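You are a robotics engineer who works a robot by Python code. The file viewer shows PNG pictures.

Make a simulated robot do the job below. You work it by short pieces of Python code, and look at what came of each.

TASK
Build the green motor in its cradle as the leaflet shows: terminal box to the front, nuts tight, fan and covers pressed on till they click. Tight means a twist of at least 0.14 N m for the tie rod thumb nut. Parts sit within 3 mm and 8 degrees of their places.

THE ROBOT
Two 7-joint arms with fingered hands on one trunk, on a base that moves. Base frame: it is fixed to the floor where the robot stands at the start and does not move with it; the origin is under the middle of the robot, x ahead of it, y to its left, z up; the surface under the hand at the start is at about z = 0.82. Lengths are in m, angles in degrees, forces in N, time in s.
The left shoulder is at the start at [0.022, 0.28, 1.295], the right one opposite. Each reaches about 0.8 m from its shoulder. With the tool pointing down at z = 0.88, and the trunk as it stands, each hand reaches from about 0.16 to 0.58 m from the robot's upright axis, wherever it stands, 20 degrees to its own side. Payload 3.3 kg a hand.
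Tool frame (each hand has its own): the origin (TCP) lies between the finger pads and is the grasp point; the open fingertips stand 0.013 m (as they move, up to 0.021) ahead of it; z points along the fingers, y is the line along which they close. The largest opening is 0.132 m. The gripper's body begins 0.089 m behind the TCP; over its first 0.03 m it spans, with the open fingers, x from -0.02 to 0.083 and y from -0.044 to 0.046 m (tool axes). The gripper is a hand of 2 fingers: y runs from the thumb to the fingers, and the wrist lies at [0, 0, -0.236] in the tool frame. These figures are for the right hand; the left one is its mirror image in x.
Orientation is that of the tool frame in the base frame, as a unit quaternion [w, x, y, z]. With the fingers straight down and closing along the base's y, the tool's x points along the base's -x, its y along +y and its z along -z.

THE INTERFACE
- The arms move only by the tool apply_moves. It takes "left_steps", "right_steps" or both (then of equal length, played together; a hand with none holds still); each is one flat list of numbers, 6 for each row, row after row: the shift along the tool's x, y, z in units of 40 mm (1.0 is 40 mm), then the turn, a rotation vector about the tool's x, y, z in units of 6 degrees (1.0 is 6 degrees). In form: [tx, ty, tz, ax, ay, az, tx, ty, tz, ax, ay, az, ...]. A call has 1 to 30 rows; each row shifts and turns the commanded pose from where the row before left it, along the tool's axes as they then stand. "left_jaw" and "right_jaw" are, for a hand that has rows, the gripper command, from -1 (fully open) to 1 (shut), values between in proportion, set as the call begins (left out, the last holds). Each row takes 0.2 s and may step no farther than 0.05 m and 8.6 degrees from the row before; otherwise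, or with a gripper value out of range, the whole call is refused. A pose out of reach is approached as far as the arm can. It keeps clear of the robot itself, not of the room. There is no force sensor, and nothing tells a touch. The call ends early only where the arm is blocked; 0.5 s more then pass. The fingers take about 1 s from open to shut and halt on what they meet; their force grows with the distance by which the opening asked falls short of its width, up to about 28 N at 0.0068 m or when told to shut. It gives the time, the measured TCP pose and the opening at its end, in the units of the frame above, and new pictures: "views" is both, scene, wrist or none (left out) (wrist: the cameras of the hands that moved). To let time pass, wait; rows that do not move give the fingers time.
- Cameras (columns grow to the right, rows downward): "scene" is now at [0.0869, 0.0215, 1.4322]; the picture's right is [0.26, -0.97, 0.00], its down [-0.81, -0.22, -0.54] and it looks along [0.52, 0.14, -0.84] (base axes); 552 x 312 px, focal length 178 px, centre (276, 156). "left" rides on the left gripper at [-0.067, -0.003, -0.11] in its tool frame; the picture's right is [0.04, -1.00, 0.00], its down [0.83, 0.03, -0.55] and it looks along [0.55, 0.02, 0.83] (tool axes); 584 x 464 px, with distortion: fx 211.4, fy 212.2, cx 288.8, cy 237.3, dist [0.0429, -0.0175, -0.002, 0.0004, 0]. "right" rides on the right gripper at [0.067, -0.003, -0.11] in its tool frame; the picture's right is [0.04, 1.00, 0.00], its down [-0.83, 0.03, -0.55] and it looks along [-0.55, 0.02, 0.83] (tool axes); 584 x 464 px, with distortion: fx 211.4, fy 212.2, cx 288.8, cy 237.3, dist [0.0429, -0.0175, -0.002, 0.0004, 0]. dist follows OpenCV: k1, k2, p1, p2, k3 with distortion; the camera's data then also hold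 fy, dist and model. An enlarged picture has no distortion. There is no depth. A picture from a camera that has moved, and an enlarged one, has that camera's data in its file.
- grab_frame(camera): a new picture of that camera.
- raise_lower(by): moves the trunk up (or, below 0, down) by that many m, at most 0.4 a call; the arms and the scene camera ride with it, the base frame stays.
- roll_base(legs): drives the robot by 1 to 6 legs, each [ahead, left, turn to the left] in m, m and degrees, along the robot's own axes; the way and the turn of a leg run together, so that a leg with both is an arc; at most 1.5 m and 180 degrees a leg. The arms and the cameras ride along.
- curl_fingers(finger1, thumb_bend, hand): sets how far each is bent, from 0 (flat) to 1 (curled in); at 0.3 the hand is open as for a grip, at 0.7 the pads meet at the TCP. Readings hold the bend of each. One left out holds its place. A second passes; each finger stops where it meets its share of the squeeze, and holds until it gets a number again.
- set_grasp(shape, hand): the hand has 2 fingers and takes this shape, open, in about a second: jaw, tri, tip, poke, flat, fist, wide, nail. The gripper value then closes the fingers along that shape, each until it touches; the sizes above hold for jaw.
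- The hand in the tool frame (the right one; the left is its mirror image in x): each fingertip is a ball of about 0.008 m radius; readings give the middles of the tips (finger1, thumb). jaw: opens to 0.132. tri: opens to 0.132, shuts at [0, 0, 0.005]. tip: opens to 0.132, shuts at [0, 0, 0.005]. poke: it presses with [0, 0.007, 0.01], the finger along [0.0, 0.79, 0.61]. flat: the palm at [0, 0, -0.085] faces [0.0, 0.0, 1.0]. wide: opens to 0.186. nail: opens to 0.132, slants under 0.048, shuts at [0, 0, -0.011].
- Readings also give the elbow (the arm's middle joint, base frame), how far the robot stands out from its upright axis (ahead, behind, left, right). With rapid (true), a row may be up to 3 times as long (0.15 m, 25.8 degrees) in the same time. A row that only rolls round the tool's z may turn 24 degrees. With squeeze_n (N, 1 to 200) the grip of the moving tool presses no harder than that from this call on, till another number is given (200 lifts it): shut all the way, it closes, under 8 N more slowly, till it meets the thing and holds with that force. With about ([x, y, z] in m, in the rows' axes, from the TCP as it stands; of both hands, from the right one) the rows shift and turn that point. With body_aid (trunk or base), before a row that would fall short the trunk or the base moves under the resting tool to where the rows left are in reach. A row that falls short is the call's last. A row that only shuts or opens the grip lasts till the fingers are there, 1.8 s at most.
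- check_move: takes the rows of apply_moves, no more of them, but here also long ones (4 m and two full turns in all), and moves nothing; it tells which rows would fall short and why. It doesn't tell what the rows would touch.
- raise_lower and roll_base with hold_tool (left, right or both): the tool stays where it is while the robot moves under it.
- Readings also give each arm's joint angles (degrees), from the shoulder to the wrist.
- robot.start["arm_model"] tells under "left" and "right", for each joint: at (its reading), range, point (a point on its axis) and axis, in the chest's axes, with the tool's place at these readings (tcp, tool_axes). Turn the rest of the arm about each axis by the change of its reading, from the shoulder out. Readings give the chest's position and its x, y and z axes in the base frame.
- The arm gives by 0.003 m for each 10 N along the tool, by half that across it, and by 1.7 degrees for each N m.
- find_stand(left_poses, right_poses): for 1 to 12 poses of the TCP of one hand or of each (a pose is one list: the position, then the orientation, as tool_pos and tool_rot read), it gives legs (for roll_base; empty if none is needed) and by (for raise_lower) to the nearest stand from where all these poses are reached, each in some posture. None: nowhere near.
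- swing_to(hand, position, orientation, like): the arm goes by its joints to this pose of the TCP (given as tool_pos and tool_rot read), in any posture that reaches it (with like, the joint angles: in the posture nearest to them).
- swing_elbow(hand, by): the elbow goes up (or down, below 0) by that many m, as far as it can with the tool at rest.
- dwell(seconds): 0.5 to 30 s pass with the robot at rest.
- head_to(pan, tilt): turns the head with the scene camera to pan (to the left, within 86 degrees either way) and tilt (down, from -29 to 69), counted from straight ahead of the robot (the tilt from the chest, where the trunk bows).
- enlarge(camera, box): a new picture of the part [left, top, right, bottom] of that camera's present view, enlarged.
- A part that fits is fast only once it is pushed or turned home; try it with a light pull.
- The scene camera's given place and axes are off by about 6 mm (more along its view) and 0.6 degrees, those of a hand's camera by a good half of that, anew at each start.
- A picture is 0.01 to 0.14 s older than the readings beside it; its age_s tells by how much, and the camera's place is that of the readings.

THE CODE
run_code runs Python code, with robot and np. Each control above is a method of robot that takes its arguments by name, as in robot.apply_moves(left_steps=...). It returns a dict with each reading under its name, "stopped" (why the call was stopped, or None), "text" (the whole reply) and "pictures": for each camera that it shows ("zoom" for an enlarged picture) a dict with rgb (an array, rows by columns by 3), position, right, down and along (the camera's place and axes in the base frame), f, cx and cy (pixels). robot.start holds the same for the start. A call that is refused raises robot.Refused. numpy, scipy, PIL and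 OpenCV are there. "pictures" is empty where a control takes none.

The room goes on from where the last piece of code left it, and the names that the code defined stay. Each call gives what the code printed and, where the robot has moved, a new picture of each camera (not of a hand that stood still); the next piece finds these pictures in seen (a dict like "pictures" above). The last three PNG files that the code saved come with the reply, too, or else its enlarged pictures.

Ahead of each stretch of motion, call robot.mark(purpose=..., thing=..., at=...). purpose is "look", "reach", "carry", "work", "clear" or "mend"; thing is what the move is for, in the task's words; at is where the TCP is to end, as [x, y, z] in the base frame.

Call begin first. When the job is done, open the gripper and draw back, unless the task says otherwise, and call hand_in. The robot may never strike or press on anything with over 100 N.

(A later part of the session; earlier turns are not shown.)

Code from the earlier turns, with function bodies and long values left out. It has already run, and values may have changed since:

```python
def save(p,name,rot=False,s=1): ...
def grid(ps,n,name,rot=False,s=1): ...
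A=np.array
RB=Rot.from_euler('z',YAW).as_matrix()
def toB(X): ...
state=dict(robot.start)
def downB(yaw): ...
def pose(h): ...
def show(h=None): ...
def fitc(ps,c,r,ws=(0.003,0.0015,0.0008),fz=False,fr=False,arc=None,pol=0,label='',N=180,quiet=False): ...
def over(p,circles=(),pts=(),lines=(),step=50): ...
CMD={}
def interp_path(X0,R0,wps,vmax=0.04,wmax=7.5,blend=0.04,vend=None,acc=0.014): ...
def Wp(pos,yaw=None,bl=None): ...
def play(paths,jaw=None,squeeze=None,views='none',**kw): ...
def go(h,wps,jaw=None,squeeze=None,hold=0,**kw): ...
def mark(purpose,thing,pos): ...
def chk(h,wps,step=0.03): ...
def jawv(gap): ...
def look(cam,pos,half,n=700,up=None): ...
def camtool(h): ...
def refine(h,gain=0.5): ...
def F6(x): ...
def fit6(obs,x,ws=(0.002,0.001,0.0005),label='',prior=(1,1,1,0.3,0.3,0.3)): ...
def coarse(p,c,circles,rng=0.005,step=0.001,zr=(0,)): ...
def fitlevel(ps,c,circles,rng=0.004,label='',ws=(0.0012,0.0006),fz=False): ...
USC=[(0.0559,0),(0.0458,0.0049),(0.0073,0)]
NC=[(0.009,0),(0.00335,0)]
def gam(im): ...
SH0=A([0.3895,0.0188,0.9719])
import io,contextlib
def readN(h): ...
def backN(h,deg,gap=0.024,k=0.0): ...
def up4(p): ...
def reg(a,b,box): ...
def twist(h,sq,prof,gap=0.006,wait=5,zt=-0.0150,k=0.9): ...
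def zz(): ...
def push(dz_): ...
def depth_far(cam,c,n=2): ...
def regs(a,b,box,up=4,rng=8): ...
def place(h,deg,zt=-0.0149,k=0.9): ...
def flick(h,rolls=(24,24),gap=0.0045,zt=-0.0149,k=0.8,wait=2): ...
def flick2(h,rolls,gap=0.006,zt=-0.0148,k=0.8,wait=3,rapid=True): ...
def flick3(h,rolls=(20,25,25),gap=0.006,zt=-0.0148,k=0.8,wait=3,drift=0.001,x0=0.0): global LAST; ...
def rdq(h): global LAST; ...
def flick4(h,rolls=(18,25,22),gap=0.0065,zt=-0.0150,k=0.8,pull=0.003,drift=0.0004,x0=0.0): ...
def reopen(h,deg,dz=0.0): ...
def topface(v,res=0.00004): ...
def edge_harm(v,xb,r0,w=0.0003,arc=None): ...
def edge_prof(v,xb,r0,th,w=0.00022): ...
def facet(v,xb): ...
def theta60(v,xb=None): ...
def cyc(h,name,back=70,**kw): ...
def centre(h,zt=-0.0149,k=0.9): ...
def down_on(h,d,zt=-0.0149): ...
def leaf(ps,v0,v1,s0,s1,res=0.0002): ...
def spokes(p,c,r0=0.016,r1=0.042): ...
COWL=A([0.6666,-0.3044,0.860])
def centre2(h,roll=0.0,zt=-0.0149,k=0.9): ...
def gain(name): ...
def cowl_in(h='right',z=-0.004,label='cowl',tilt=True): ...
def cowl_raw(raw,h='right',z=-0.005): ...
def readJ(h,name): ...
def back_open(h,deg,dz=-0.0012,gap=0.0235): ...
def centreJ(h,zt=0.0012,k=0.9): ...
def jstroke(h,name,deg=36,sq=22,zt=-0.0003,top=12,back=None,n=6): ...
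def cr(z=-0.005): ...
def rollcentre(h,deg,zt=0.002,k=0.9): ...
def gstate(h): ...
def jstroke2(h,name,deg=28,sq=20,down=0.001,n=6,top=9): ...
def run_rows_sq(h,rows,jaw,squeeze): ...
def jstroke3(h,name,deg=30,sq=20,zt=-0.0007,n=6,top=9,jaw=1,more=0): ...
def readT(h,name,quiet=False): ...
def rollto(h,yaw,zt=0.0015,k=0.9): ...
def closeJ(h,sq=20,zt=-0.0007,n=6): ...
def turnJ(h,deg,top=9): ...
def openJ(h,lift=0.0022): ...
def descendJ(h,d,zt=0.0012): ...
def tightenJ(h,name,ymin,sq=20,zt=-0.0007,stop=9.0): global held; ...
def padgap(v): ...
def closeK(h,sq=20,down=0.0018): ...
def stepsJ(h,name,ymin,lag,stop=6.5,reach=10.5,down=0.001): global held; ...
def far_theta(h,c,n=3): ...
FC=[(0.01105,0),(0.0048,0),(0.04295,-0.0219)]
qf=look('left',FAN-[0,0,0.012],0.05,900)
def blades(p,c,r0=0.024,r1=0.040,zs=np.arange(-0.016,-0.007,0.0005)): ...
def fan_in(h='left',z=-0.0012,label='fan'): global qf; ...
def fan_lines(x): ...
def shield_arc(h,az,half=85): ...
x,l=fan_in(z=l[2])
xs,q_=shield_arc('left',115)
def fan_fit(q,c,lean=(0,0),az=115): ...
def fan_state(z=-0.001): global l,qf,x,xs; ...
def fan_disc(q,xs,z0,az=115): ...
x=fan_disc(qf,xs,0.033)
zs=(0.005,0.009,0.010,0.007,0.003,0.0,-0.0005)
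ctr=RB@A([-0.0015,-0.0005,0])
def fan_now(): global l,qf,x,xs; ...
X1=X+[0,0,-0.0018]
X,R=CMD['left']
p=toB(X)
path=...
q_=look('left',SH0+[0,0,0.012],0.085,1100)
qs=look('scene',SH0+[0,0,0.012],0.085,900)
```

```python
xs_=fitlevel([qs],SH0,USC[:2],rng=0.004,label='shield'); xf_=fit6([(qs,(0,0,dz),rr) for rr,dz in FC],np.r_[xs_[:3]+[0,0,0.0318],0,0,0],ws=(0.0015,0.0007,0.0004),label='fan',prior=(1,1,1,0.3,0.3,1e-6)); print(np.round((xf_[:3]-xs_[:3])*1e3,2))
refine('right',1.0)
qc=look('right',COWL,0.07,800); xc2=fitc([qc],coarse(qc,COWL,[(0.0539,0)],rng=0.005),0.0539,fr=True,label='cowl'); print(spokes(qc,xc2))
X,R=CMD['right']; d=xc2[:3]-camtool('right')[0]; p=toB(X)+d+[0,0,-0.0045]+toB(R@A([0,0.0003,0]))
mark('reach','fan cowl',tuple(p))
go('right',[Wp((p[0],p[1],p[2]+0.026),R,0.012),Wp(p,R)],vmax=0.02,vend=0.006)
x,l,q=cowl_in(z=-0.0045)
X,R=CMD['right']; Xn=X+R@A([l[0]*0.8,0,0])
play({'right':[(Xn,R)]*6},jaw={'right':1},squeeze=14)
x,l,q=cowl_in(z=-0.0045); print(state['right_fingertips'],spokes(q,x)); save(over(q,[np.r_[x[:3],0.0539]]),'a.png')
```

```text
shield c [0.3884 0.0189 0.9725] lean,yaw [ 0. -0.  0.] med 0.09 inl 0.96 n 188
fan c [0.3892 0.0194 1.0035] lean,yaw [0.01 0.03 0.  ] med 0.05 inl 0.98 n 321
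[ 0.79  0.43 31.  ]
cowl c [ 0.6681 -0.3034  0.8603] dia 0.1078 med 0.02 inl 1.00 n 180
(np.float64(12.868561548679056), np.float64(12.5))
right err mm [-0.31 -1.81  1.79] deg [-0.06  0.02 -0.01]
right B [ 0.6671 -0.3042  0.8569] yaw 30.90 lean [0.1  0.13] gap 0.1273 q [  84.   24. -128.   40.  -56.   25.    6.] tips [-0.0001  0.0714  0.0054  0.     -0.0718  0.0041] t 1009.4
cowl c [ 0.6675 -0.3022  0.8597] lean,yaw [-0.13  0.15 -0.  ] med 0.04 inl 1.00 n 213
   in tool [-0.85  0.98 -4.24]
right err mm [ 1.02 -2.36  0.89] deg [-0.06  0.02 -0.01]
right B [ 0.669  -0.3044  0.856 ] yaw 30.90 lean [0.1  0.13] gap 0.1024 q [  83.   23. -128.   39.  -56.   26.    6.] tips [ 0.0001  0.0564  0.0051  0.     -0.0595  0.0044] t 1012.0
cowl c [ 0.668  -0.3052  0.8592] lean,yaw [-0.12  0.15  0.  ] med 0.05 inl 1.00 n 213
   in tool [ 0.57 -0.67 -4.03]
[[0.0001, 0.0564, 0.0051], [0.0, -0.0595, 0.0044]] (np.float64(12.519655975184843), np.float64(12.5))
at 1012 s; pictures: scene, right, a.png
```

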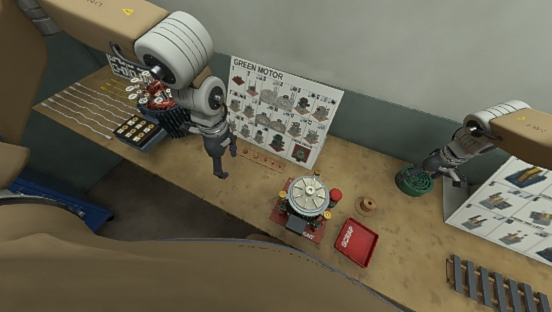

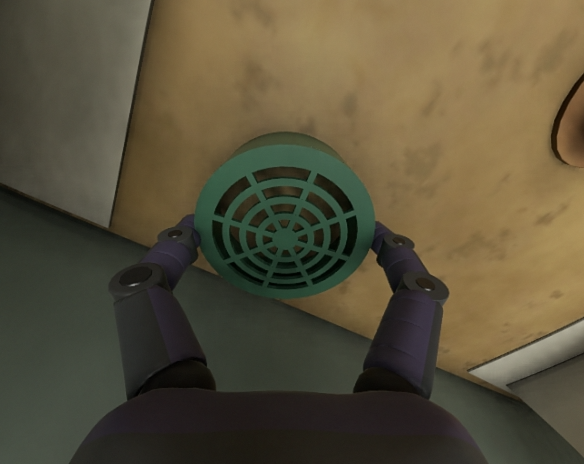

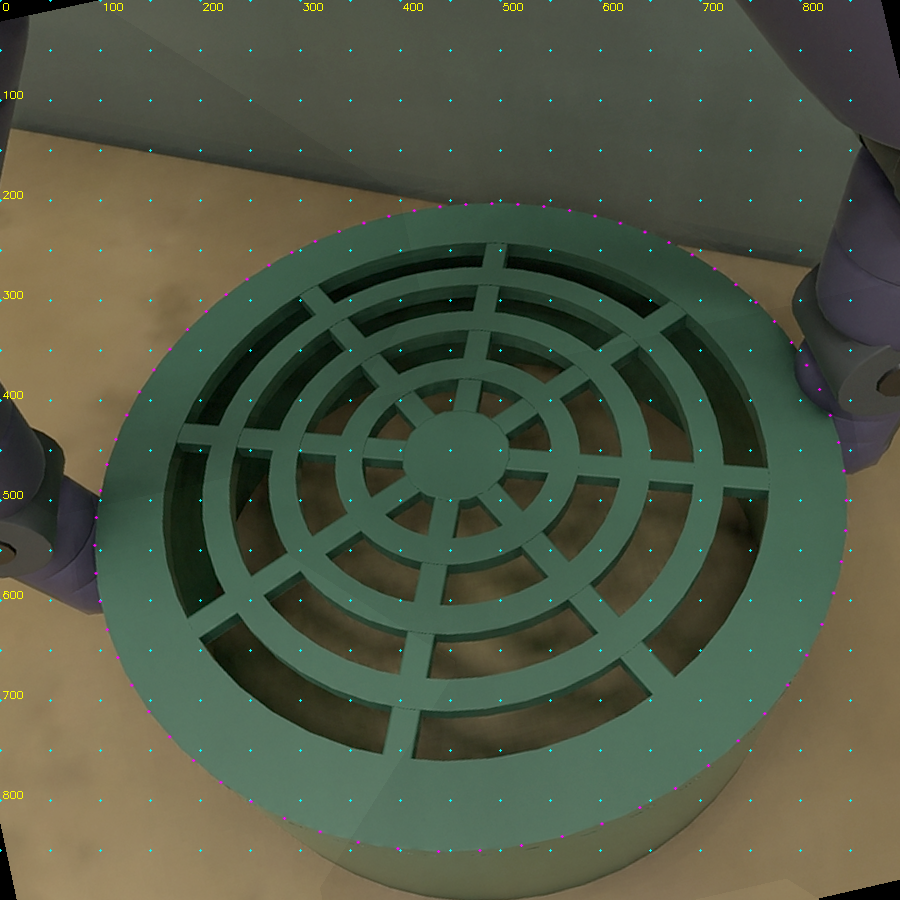

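```python
X,R=CMD['right']; p=toB(X); R2=downB(64); off=toB(R2@l); T0=A([0.3893,0.0186,1.040])-off
wps=[Wp((p[0]-0.004,p[1]+0.002,0.93),R,0.04),Wp((0.56,-0.19,1.06),50,0.06),Wp((T0[0],T0[1],1.068),R2,0.018),Wp(T0,R2)]
r=chk('right',wps+[Wp((T0[0],T0[1],0.995),R2)])
if 'short' not in r['text'].split('\n')[0]:
    mark('carry','fan cowl',(T0[0],T0[1],1.010))
    go('right',wps,vmax=0.032,acc=0.008,vend=0.006); refine('right',1.0)
    x,l,q=cowl_in(z=l[2]); print(spokes(q,x))
    xs,q_=shield_arc('right',244,half=70)
    save(over(q_,[np.r_[xs[:3],0.0559],np.r_[xs[:3]+[0,0,0.0049],0.0458]]),'a.png')
    save(gam(look('left',SH0+[0,0,0.012],0.085,900)['rgb']),'b.png')
```

```text
21 rows: every row is in reach
right err mm [-0.54 -2.51  1.03] deg [-0.21 -0.1  -0.1 ]
right B [0.3884 0.0169 1.037 ] yaw 63.90 lean [ 0.1  -0.21] gap 0.1022 q [ 115.   -6. -104.  108.  -67.   18.   62.] tips [ 0.0007  0.058   0.0056  0.     -0.0595  0.0044] t 1017.4
cowl c [0.3888 0.0168 1.0411] lean,yaw [-0.24  0.34  0.  ] med 0.05 inl 0.99 n 235
   in tool [ 0.31 -0.68 -3.95]
(np.float64(0.49352848032031726), np.float64(1.0))
shield c [0.3878 0.0177 0.9829] lean,yaw [-0.  0. -0.] med 0.17 inl 0.76 n 119
at 1017 s; pictures: scene, right, a.png, b.png
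```

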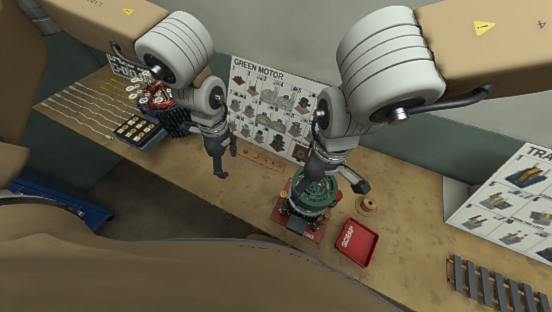

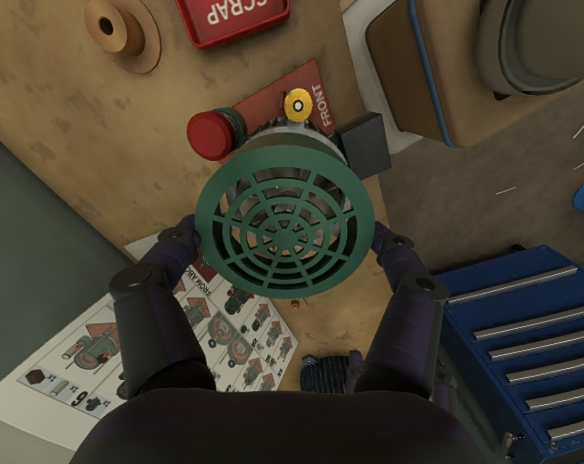

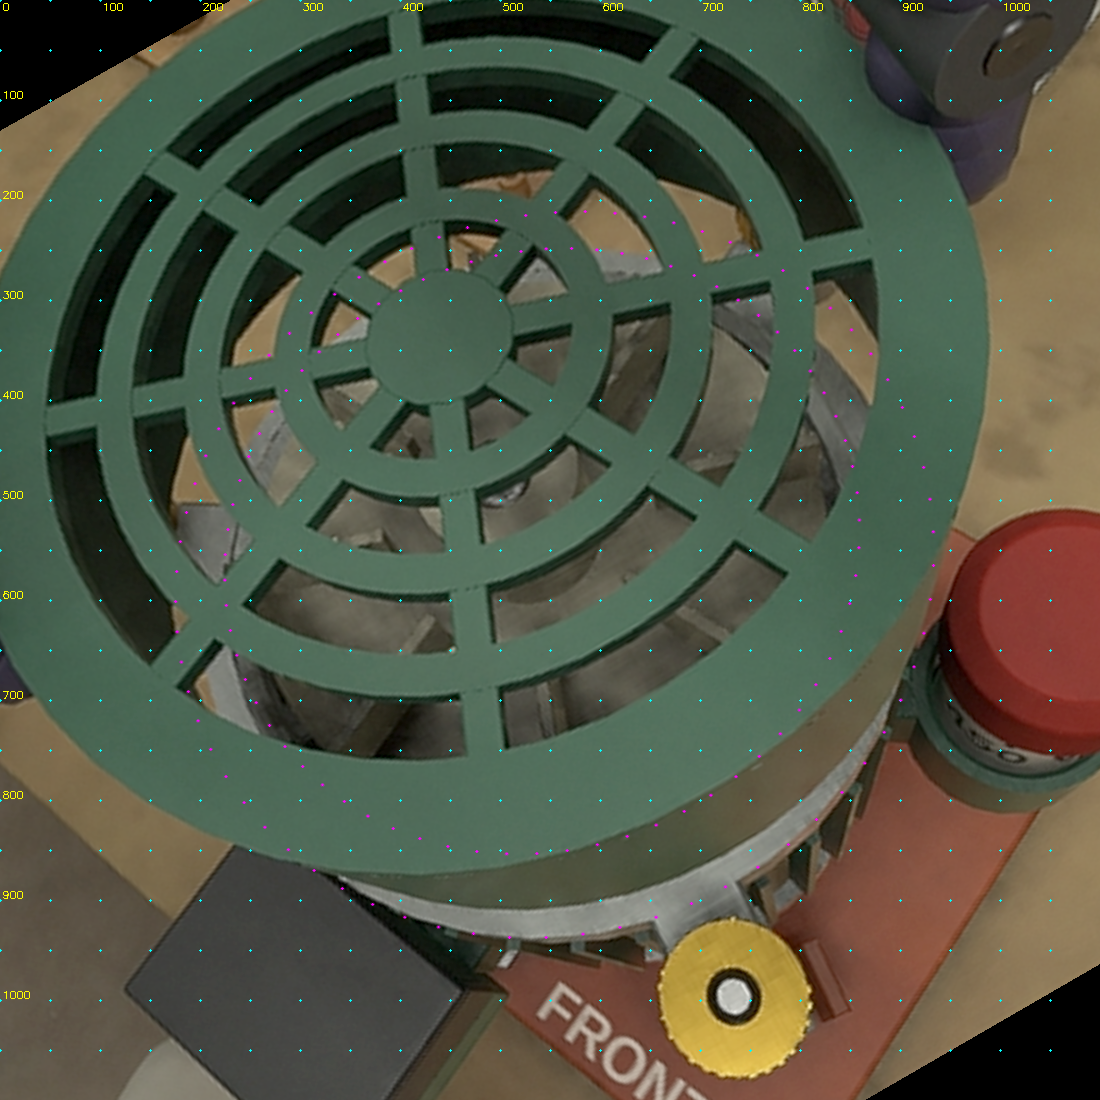

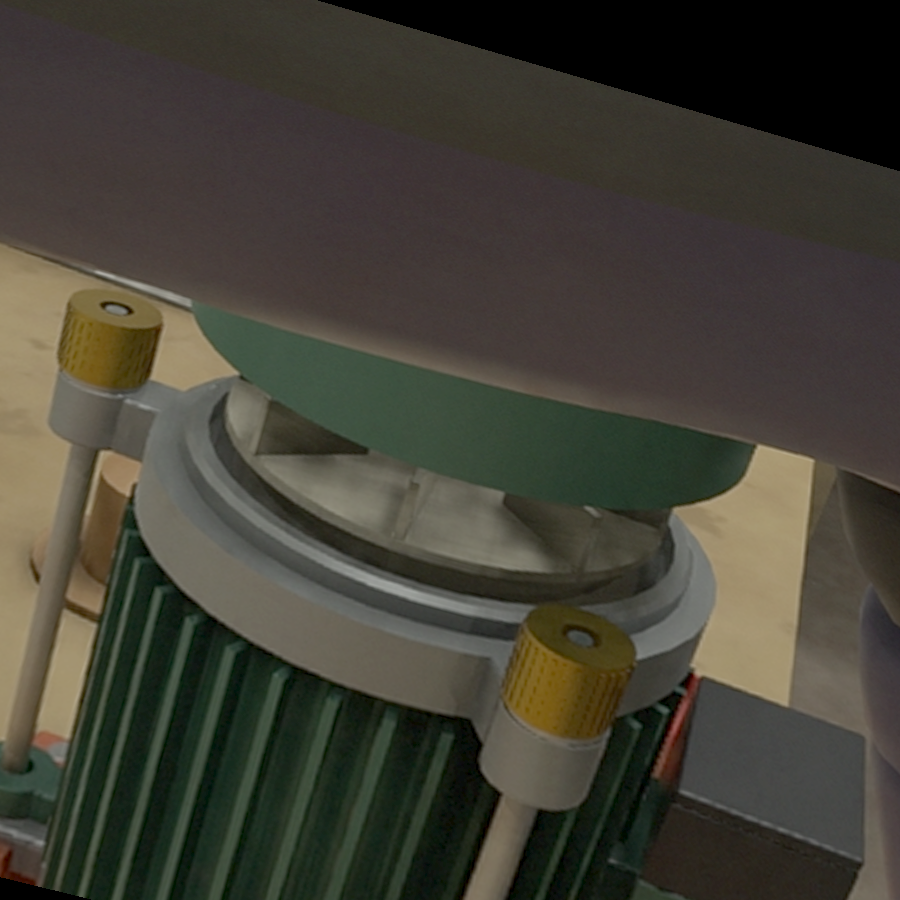

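```python
def cowl_off():
    global x,l,q,xs,xsl,xb2
    x,l,q=cowl_in(z=l[2])
    xR=fitlevel([look('right',(0.355,-0.042,0.986),0.016,600)],A([0.355,-0.042,0.986]),NC,rng=0.004,label='nut R',ws=(0.001,0.0005,0.0003))
    q_=look('right',SH0+[-0.022,-0.045,0],0.05,900); c0=xR[:3]+[0.034,0.0607,-0.0142]
    xs=fit6([(q_,(0,0,0),0.0559,(203,230)),(q_,(0,0,0),0.0559,(252,282))],np.r_[c0,0,0,0],ws=(0.0008,0.0005,0.0003),label='rim',prior=(1,1,1e-6,1e-5,1e-5,1e-6))
    bot=x[:3]+F6(x)@[0,0,-0.042]; print('RIGHT rim - cowl bottom',np.round((xs[:3]-bot)*1e3,2),' by nut',np.round((c0-bot)*1e3,2))
    ql=look('left',SH0+[0,0,0.008],0.075,1100)
    xsl=fit6([(ql,(0,0,0),0.0559,(35,108)),(ql,(0,0,0),0.0559,(138,175))],np.r_[coarse(ql,SH0,[(0.0559,0)],rng=0.003),0,0,0],ws=(0.0012,0.0006,0.0004),label='rim (left)',prior=(1,1,1,1e-5,1e-5,1e-6))
    c1=xsl[:3]+(bot-xs[:3])
    xb2=fit6([(ql,(0,0,0),0.0539,(35,108)),(ql,(0,0,0),0.0539,(138,170))],np.r_[c1,x[3:5],0],ws=(0.001,0.0006,0.0004),label='cowl bottom (left)',prior=(1,1,1e-6,1e-5,1e-5,1e-6))
    print('LEFT  rim - cowl bottom',np.round((xsl[:3]-xb2[:3])*1e3,2))
    ql['rgb']=gam(ql['rgb']); grid([over(q_,[np.r_[xs[:3],0.0559]]),over(ql,[np.r_[xsl[:3],0.0559],np.r_[xb2[:3],0.0539]])],2,'a.png',s=0.85)
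    return xs[:3]-bot,xsl[:3]-xb2[:3]
dr,dl=cowl_off()
```

```text
cowl c [0.3888 0.0168 1.0411] lean,yaw [-0.27  0.36 -0.  ] med 0.05 inl 1.00 n 233
   in tool [ 0.31 -0.66 -3.95]
nut R c [ 0.3541 -0.0416  0.9863] lean,yaw [ 0.  0. -0.] med 0.01 inl 1.00 n 237
rim c [0.3876 0.019  0.9721] lean,yaw [-0. -0.  0.] med 0.05 inl 0.98 n 239
RIGHT rim - cowl bottom [ -1.46   2.44 -26.97]  by nut [ -0.93   2.57 -26.97]
rim (left) c [0.3888 0.018  0.973 ] lean,yaw [-0. -0.  0.] med 0.07 inl 0.93 n 207
cowl bottom (left) c [0.3905 0.014  1.    ] lean,yaw [-0.27  0.36 -0.  ] med 0.07 inl 0.98 n 161
LEFT  rim - cowl bottom [ -1.73   3.98 -26.97]
at 1017 s; pictures: a.png
```

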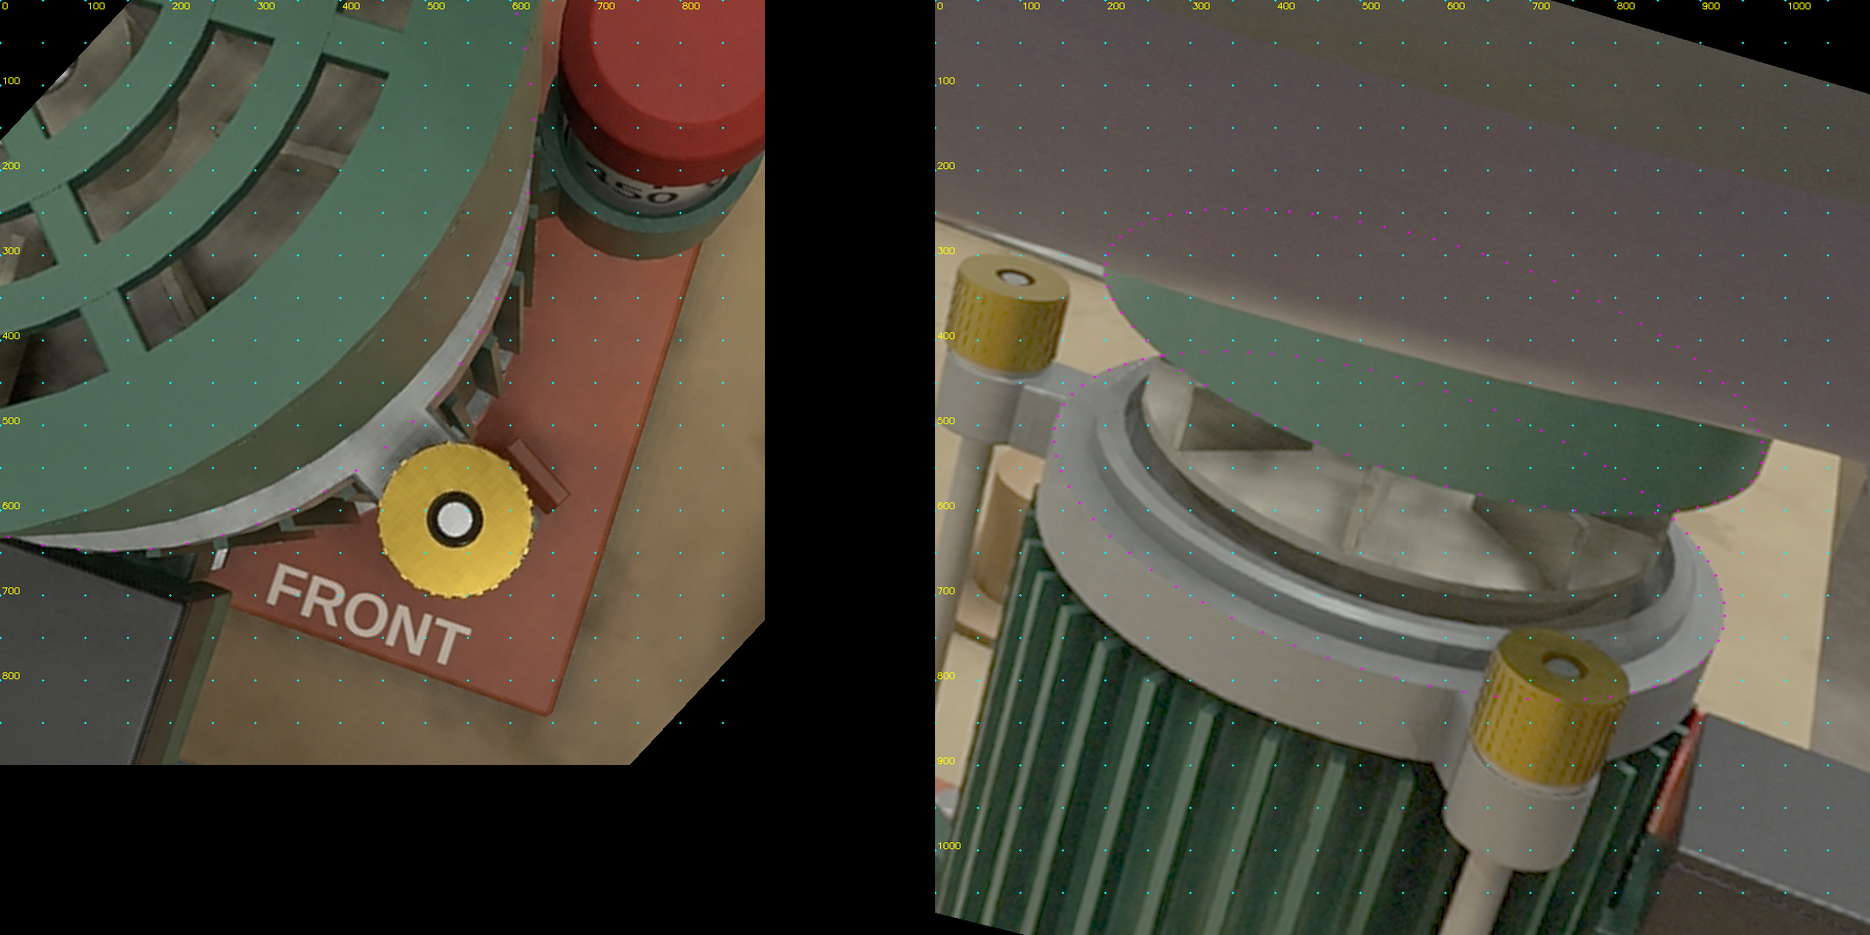

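```python
X,R=CMD['right']; p=toB(X); sh=A([-0.0014,0.0025,0])
go('right',[Wp(p+sh+[0,0,-0.006],R,0.004),Wp(p+sh+[0,0,-0.0195],R)],vmax=0.008,acc=0.004,vend=0.003)
dr,dl=cowl_off()
```

```text
right err mm [-0.45  1.18 -1.26] deg [-0.05 -0.12  0.03]
right B [0.3865 0.0208 1.0163] yaw 63.98 lean [ 0.25 -0.27] gap 0.1022 q [ 113.   -7. -106.  108.  -66.   15.   62.] tips [ 0.0007  0.058   0.0056  0.     -0.0595  0.0044] t 1018.6
cowl c [0.3876 0.0184 1.0204] lean,yaw [-0.25  0.19  0.  ] med 0.06 inl 1.00 n 238
   in tool [ 0.33 -0.72 -3.79]
nut R c [ 0.3543 -0.0425  0.9857] lean,yaw [ 0. -0. -0.] med 0.02 inl 1.00 n 237
rim c [0.3879 0.0181 0.9715] lean,yaw [-0.  0. -0.] med 0.05 inl 0.90 n 233
RIGHT rim - cowl bottom [ 0.12 -0.16 -6.92]  by nut [ 0.59 -0.03 -6.92]
rim (left) c [0.3887 0.018  0.9731] lean,yaw [-0. -0.  0.] med 0.05 inl 0.95 n 180
cowl bottom (left) c [0.3889 0.0172 0.98  ] lean,yaw [-0.25  0.19 -0.  ] med 0.03 inl 0.98 n 152
LEFT  rim - cowl bottom [-0.19  0.78 -6.92]
at 1019 s; pictures: scene, right, a.png
```

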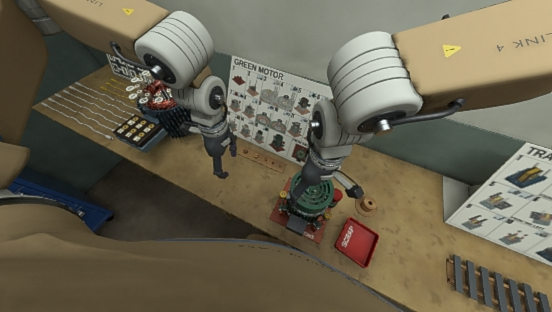

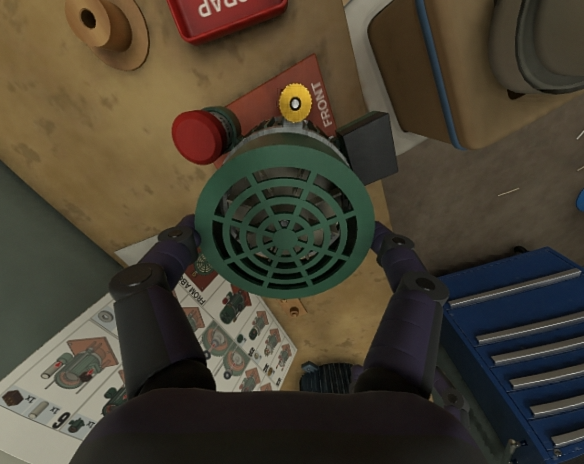

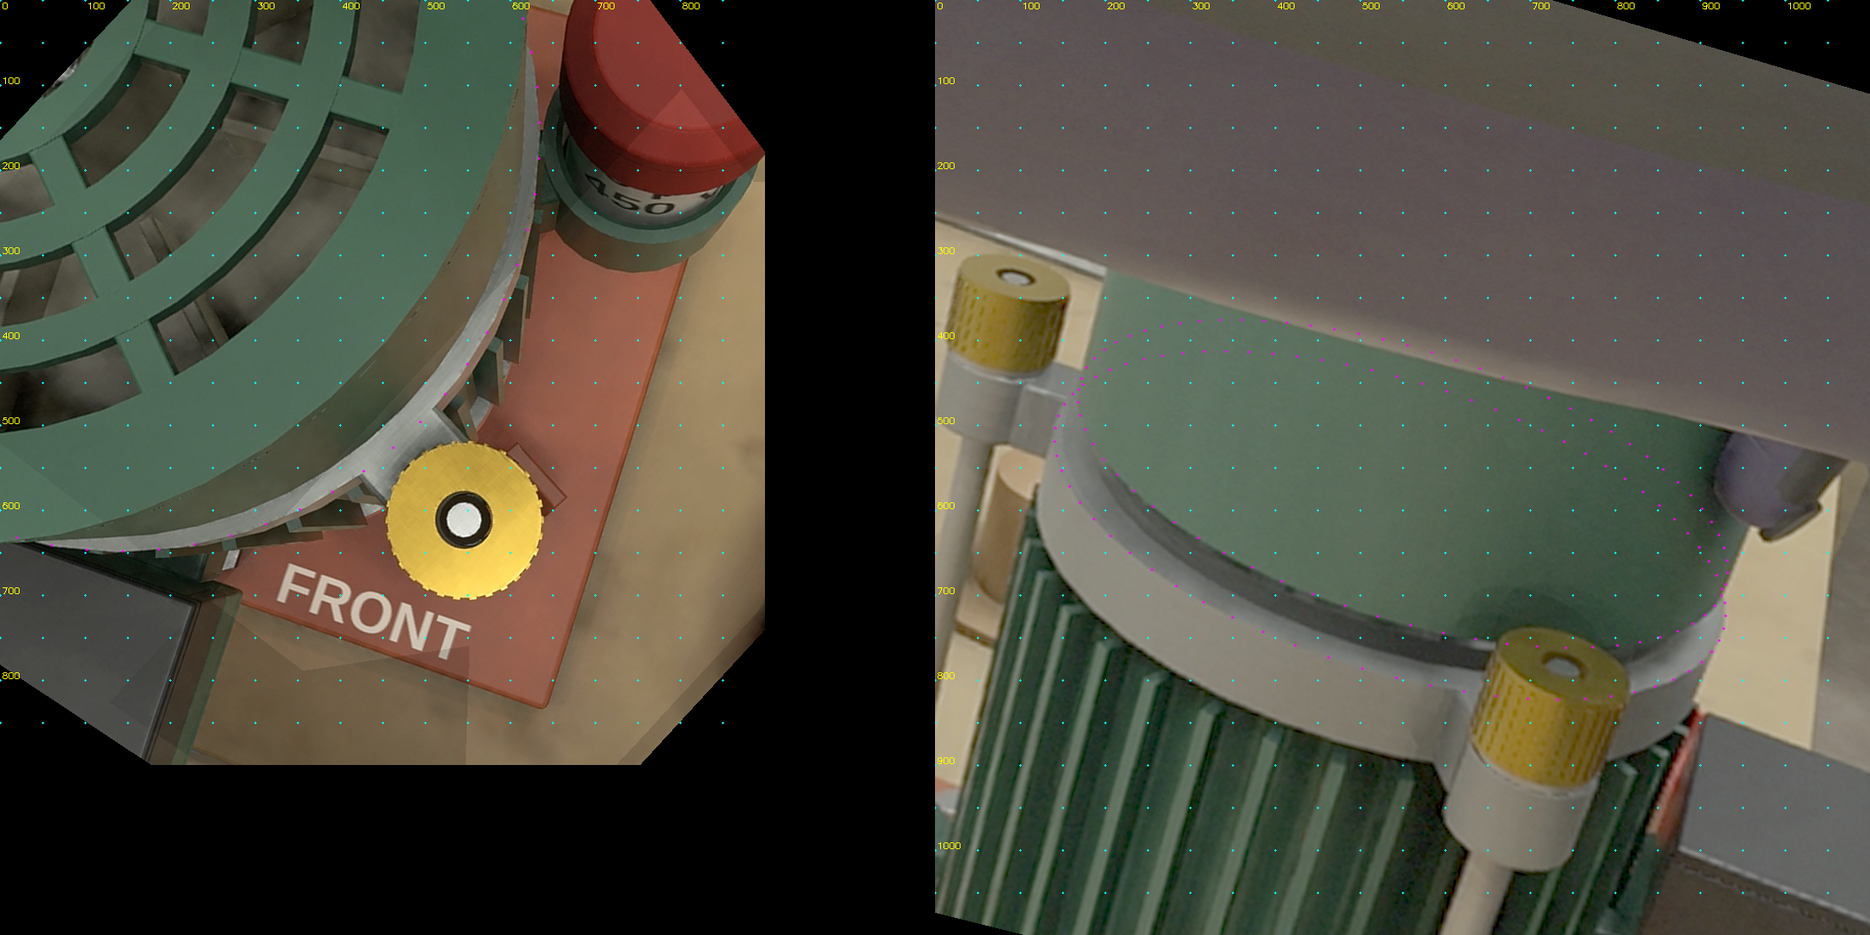

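```python
refine('right',1.0); X,R=CMD['right']; Xtop=X.copy()
mark('work','fan cowl',(0.388,0.0185,1.009))
play({'right':[(X+[0,0,-a_],R) for a_ in (0.0015,0.0035,0.0055,0.0075,0.009,0.010)]})
dr,dl=cowl_off()
```

```text
right err mm [1.59 1.66 1.66] deg [ 0.11  0.01 -0.1 ]
right B [0.3884 0.0216 1.0081] yaw 63.90 lean [ 0.2  -0.16] gap 0.1019 q [ 111.   -7. -107.  107.  -66.   14.   62.] tips [ 0.0007  0.058   0.0056  0.     -0.0595  0.0044] t 1020.1
cowl c [0.3878 0.0186 1.0129] lean,yaw [-0.01 -0.02 -0.  ] med 0.05 inl 1.00 n 238
   in tool [ 0.46 -0.67 -4.46]
nut R c [ 0.3543 -0.0421  0.9856] lean,yaw [ 0.  0. -0.] med 0.02 inl 1.00 n 237
rim c [0.3878 0.0185 0.9714] lean,yaw [-0.  0.  0.] med 0.05 inl 0.91 n 226
RIGHT rim - cowl bottom [ 0.06 -0.06  0.46]  by nut [0.49 0.08 0.46]
rim (left) c [0.3888 0.0182 0.9733] lean,yaw [-0. -0.  0.] med 0.05 inl 0.96 n 205
cowl bottom (left) c [0.3891 0.0172 0.9728] lean,yaw [-0.01 -0.02  0.  ] med 0.04 inl 1.00 n 205
LEFT  rim - cowl bottom [-0.3   0.95  0.46]
at 1020 s; pictures: scene, right, a.png
```

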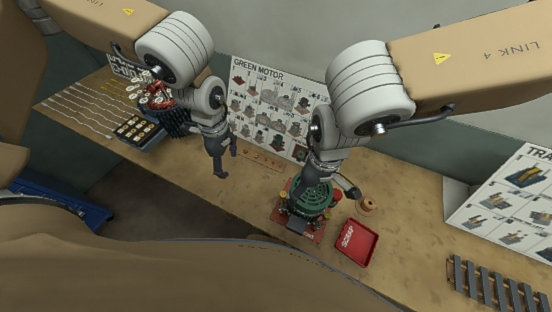

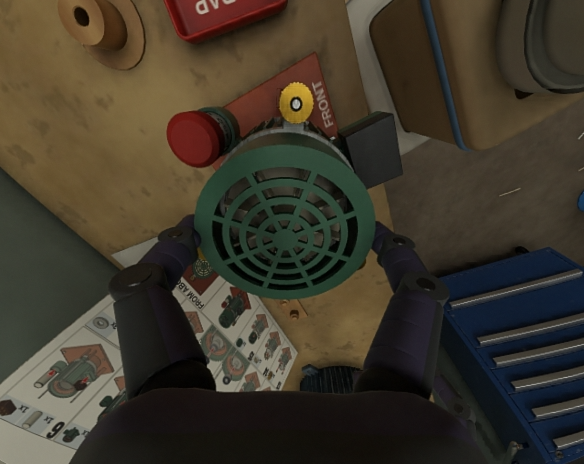

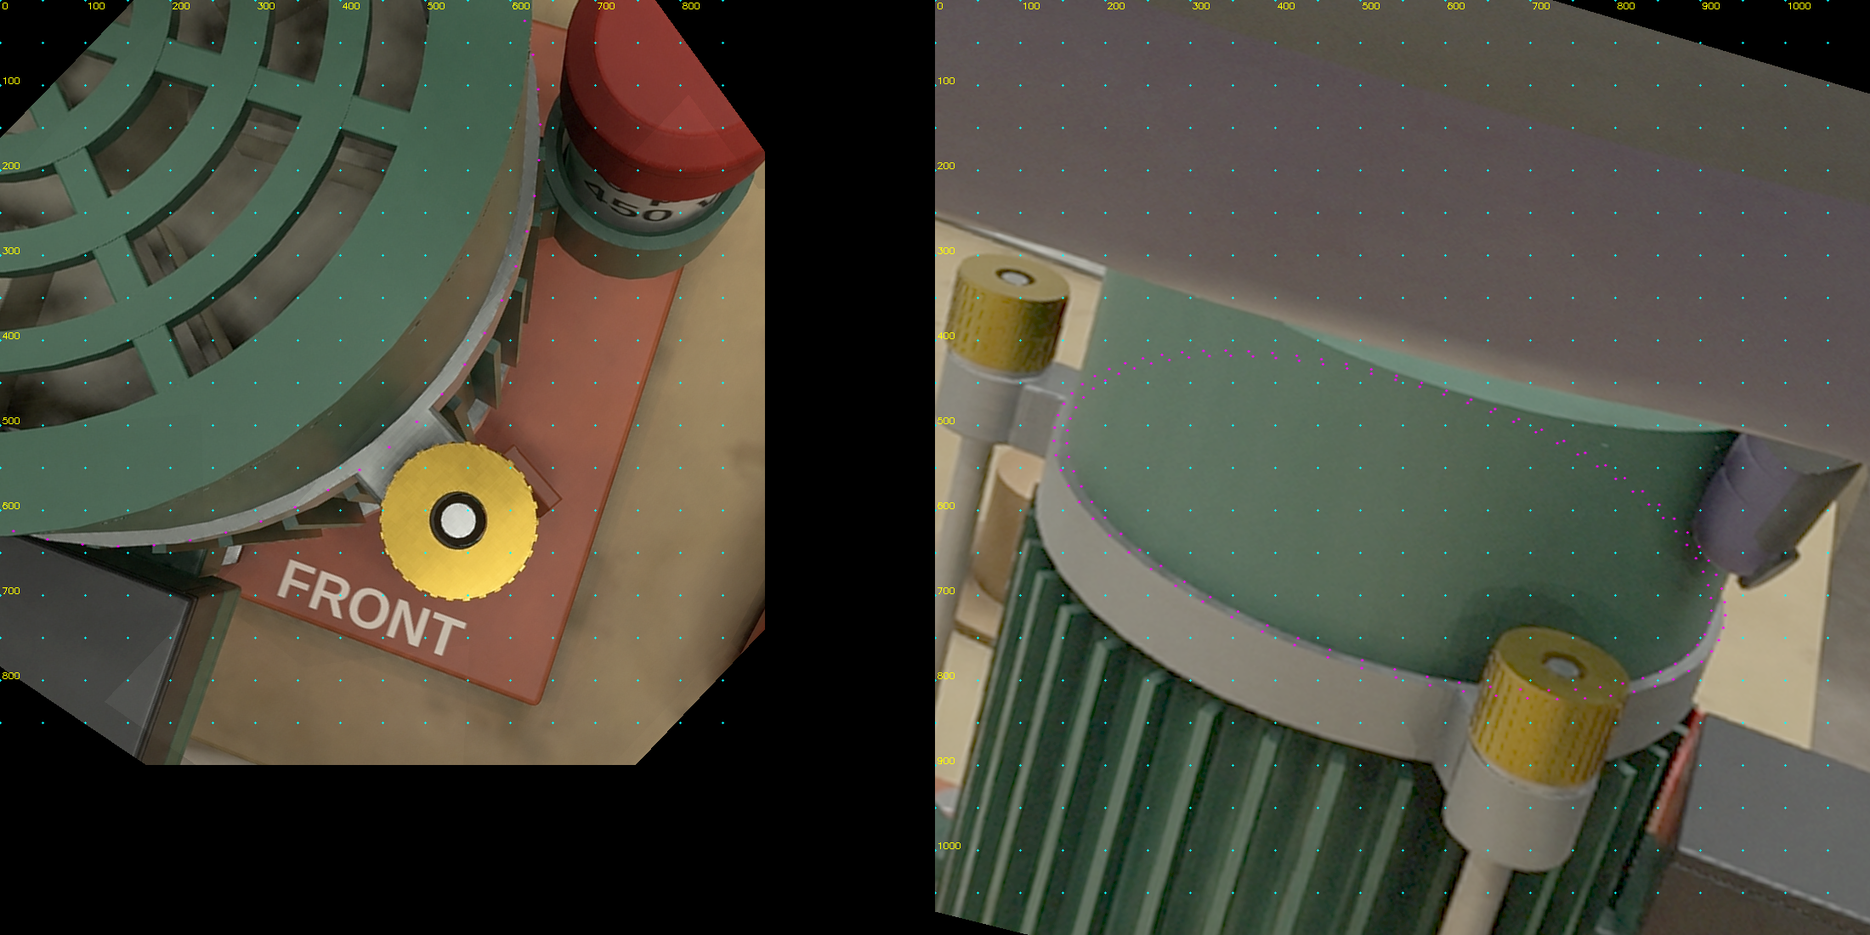

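```python
r0=cowl_off()
show('right'); print(pose('right')[0], CMD['right'][0])
from PIL import Image
Image.fromarray(robot.grab_frame(camera='left')['pictures']['left']['rgb']).save('l.png')
Image.fromarray(robot.grab_frame(camera='right')['pictures']['right']['rgb']).save('r.png')
```

```text
cowl c [0.3877 0.0186 1.0129] lean,yaw [-0.07 -0.01  0.  ] med 0.06 inl 1.00 n 238
   in tool [ 0.47 -0.62 -4.45]
nut R c [ 0.3543 -0.0421  0.9856] lean,yaw [0. 0. 0.] med 0.02 inl 1.00 n 238
rim c [0.3878 0.0185 0.9714] lean,yaw [-0.  0. -0.] med 0.05 inl 0.90 n 227
RIGHT rim - cowl bottom [ 0.06 -0.06  0.46]  by nut [0.5  0.07 0.46]
rim (left) c [0.3887 0.0183 0.9734] lean,yaw [-0. -0. -0.] med 0.05 inl 0.96 n 205
cowl bottom (left) c [0.3891 0.0173 0.9729] lean,yaw [-0.07 -0.01 -0.  ] med 0.05 inl 1.00 n 206
LEFT  rim - cowl bottom [-0.34  0.96  0.46]
right B [0.3884 0.0216 1.0081] yaw 63.90 lean [ 0.2  -0.16] gap 0.1019 q [ 111.   -7. -107.  107.  -66.   14.   62.] tips [ 0.0007  0.058   0.0056  0.     -0.0595  0.0044] t 1020.1
[0.3698 0.1207 1.0081] [0.3687 0.1187 1.0064]
at 1020 s; pictures: a.png, l.png, r.png
```

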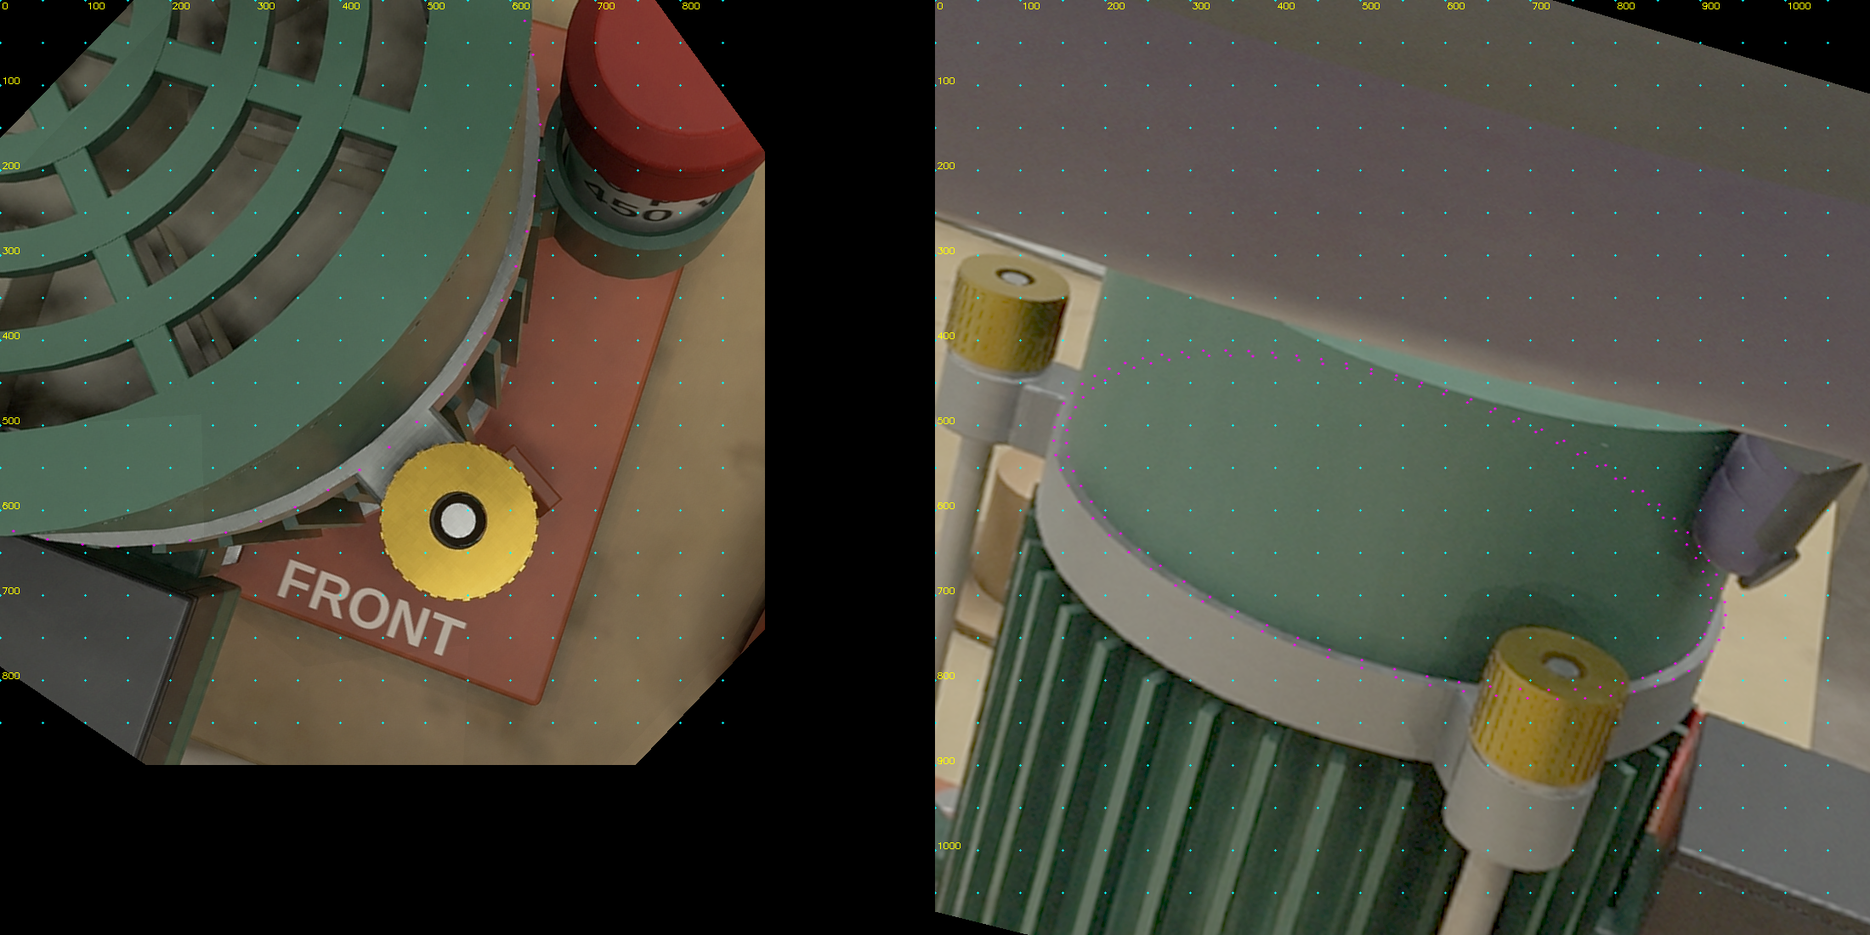

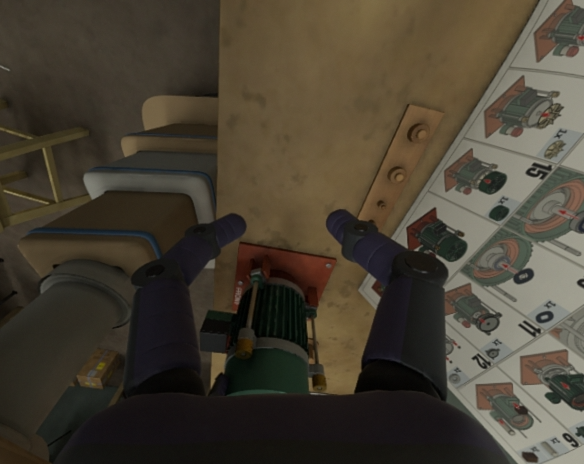

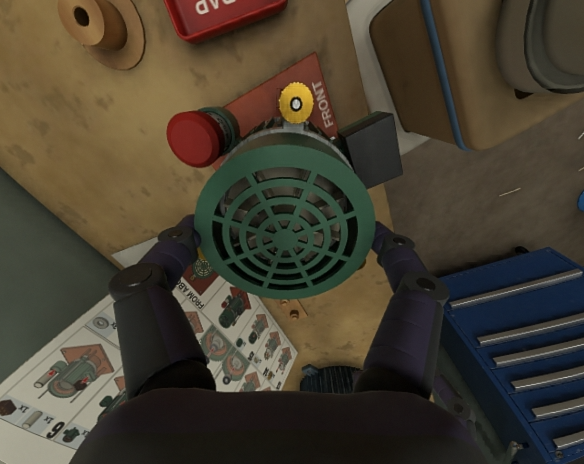

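```python
mark('work','fan cowl',(0.388,0.020,1.007))
X0c,R0c=CMD['right']; Xc0=X0c.copy()
path=[(X0c,R0c)]*2+[(X0c-A([0,0,d]),R0c) for d in (0.0015,0.003,0.0045,0.006,0.0075,0.008)]
path+=[path[-1]]*2
play({'right':path},jaw={'right':1},squeeze=24)
r1=cowl_off()
```

```text
right err mm [ 1.69 -1.88  9.26] deg [ 0.21  0.06 -0.1 ]
right B [0.3885 0.018  1.0077] yaw 63.90 lean [ 0.15 -0.06] gap 0.099 q [ 111.   -7. -107.  107.  -65.   14.   61.] tips [-0.0008  0.0573  0.0055  0.     -0.0587  0.0055] t 1022.1
cowl c [0.3874 0.0189 1.0135] lean,yaw [-0.08  0.    0.  ] med 0.05 inl 1.00 n 236
   in tool [ 0.43 -0.48 -6.15]
nut R c [ 0.3539 -0.0418  0.9861] lean,yaw [0. 0. 0.] med 0.02 inl 1.00 n 238
rim c [0.3875 0.0188 0.9719] lean,yaw [-0.  0.  0.] med 0.05 inl 0.93 n 234
RIGHT rim - cowl bottom [ 0.05 -0.07  0.41]  by nut [0.46 0.08 0.41]
rim (left) c [0.3886 0.0186 0.9735] lean,yaw [-0. -0.  0.] med 0.04 inl 0.98 n 210
cowl bottom (left) c [0.3889 0.0177 0.9731] lean,yaw [-0.08  0.   -0.  ] med 0.04 inl 1.00 n 193
LEFT  rim - cowl bottom [-0.35  0.88  0.41]
at 1022 s; pictures: scene, a.png
```

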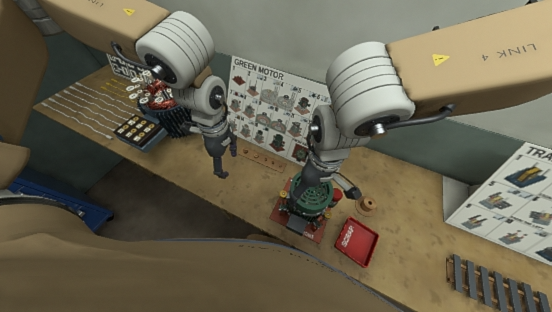

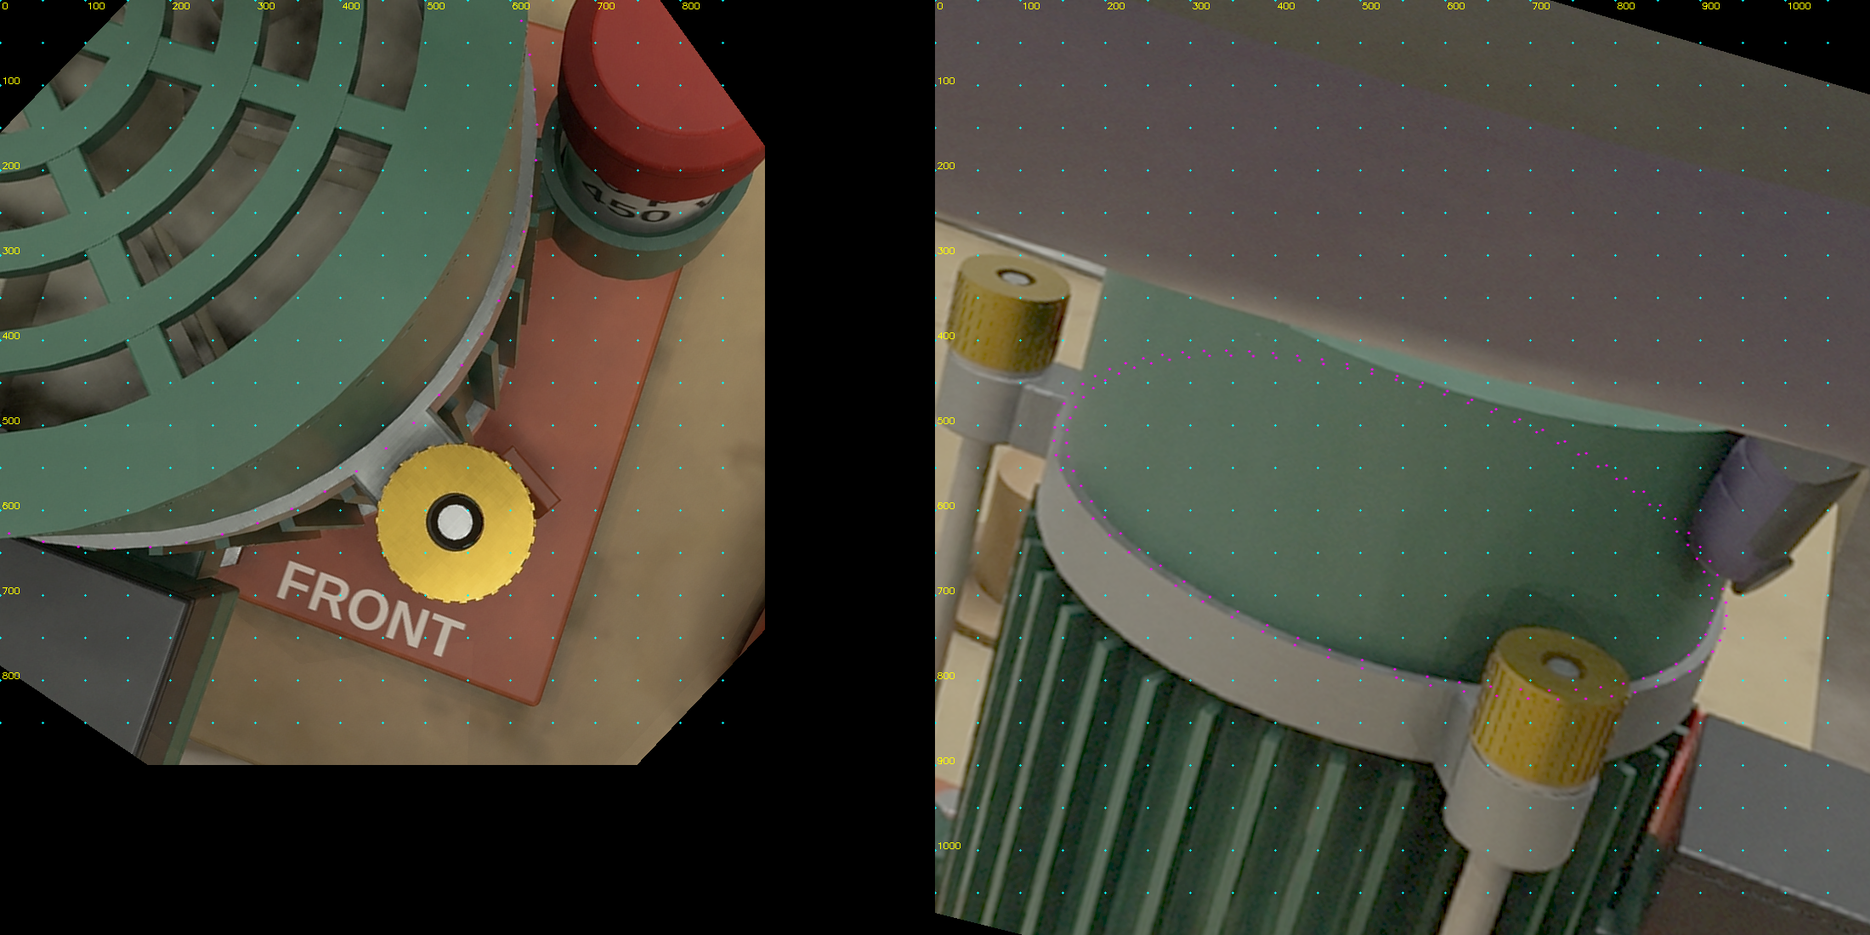

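```python
mark('work','fan cowl',(0.388,0.020,1.009))
path=[(Xc0+A([0,0,d]),R0c) for d in (-0.005,-0.002,0.001,0.003,0.0045)]
path+=[path[-1]]
play({'right':path})
r2=cowl_off()
```

```text
right err mm [ 0.28 -0.16 -0.94] deg [ 0.07  0.37 -0.1 ]
right B [0.3871 0.0197 1.01  ] yaw 63.90 lean [-0.16 -0.2 ] gap 0.0989 q [ 111.   -7. -107.  107.  -66.   14.   62.] tips [ 0.0003  0.0566  0.0067  0.     -0.0587  0.0055] t 1023.4
cowl c [0.3879 0.0194 1.0134] lean,yaw [-0.04 -0.15 -0.  ] med 0.05 inl 1.00 n 237
   in tool [ 0.32 -0.64 -4.14]
nut R c [ 0.3542 -0.041   0.9861] lean,yaw [ 0. -0.  0.] med 0.01 inl 1.00 n 238
rim c [0.3879 0.0195 0.9719] lean,yaw [-0.  0. -0.] med 0.05 inl 0.92 n 222
RIGHT rim - cowl bottom [ 0.02 -0.09  0.49]  by nut [0.33 0.1  0.49]
rim (left) c [0.3887 0.0184 0.9734] lean,yaw [-0. -0.  0.] med 0.04 inl 0.97 n 202
cowl bottom (left) c [0.389  0.0176 0.9729] lean,yaw [-0.04 -0.15  0.  ] med 0.05 inl 1.00 n 201
LEFT  rim - cowl bottom [-0.32  0.83  0.49]
at 1023 s; pictures: scene, a.png
```

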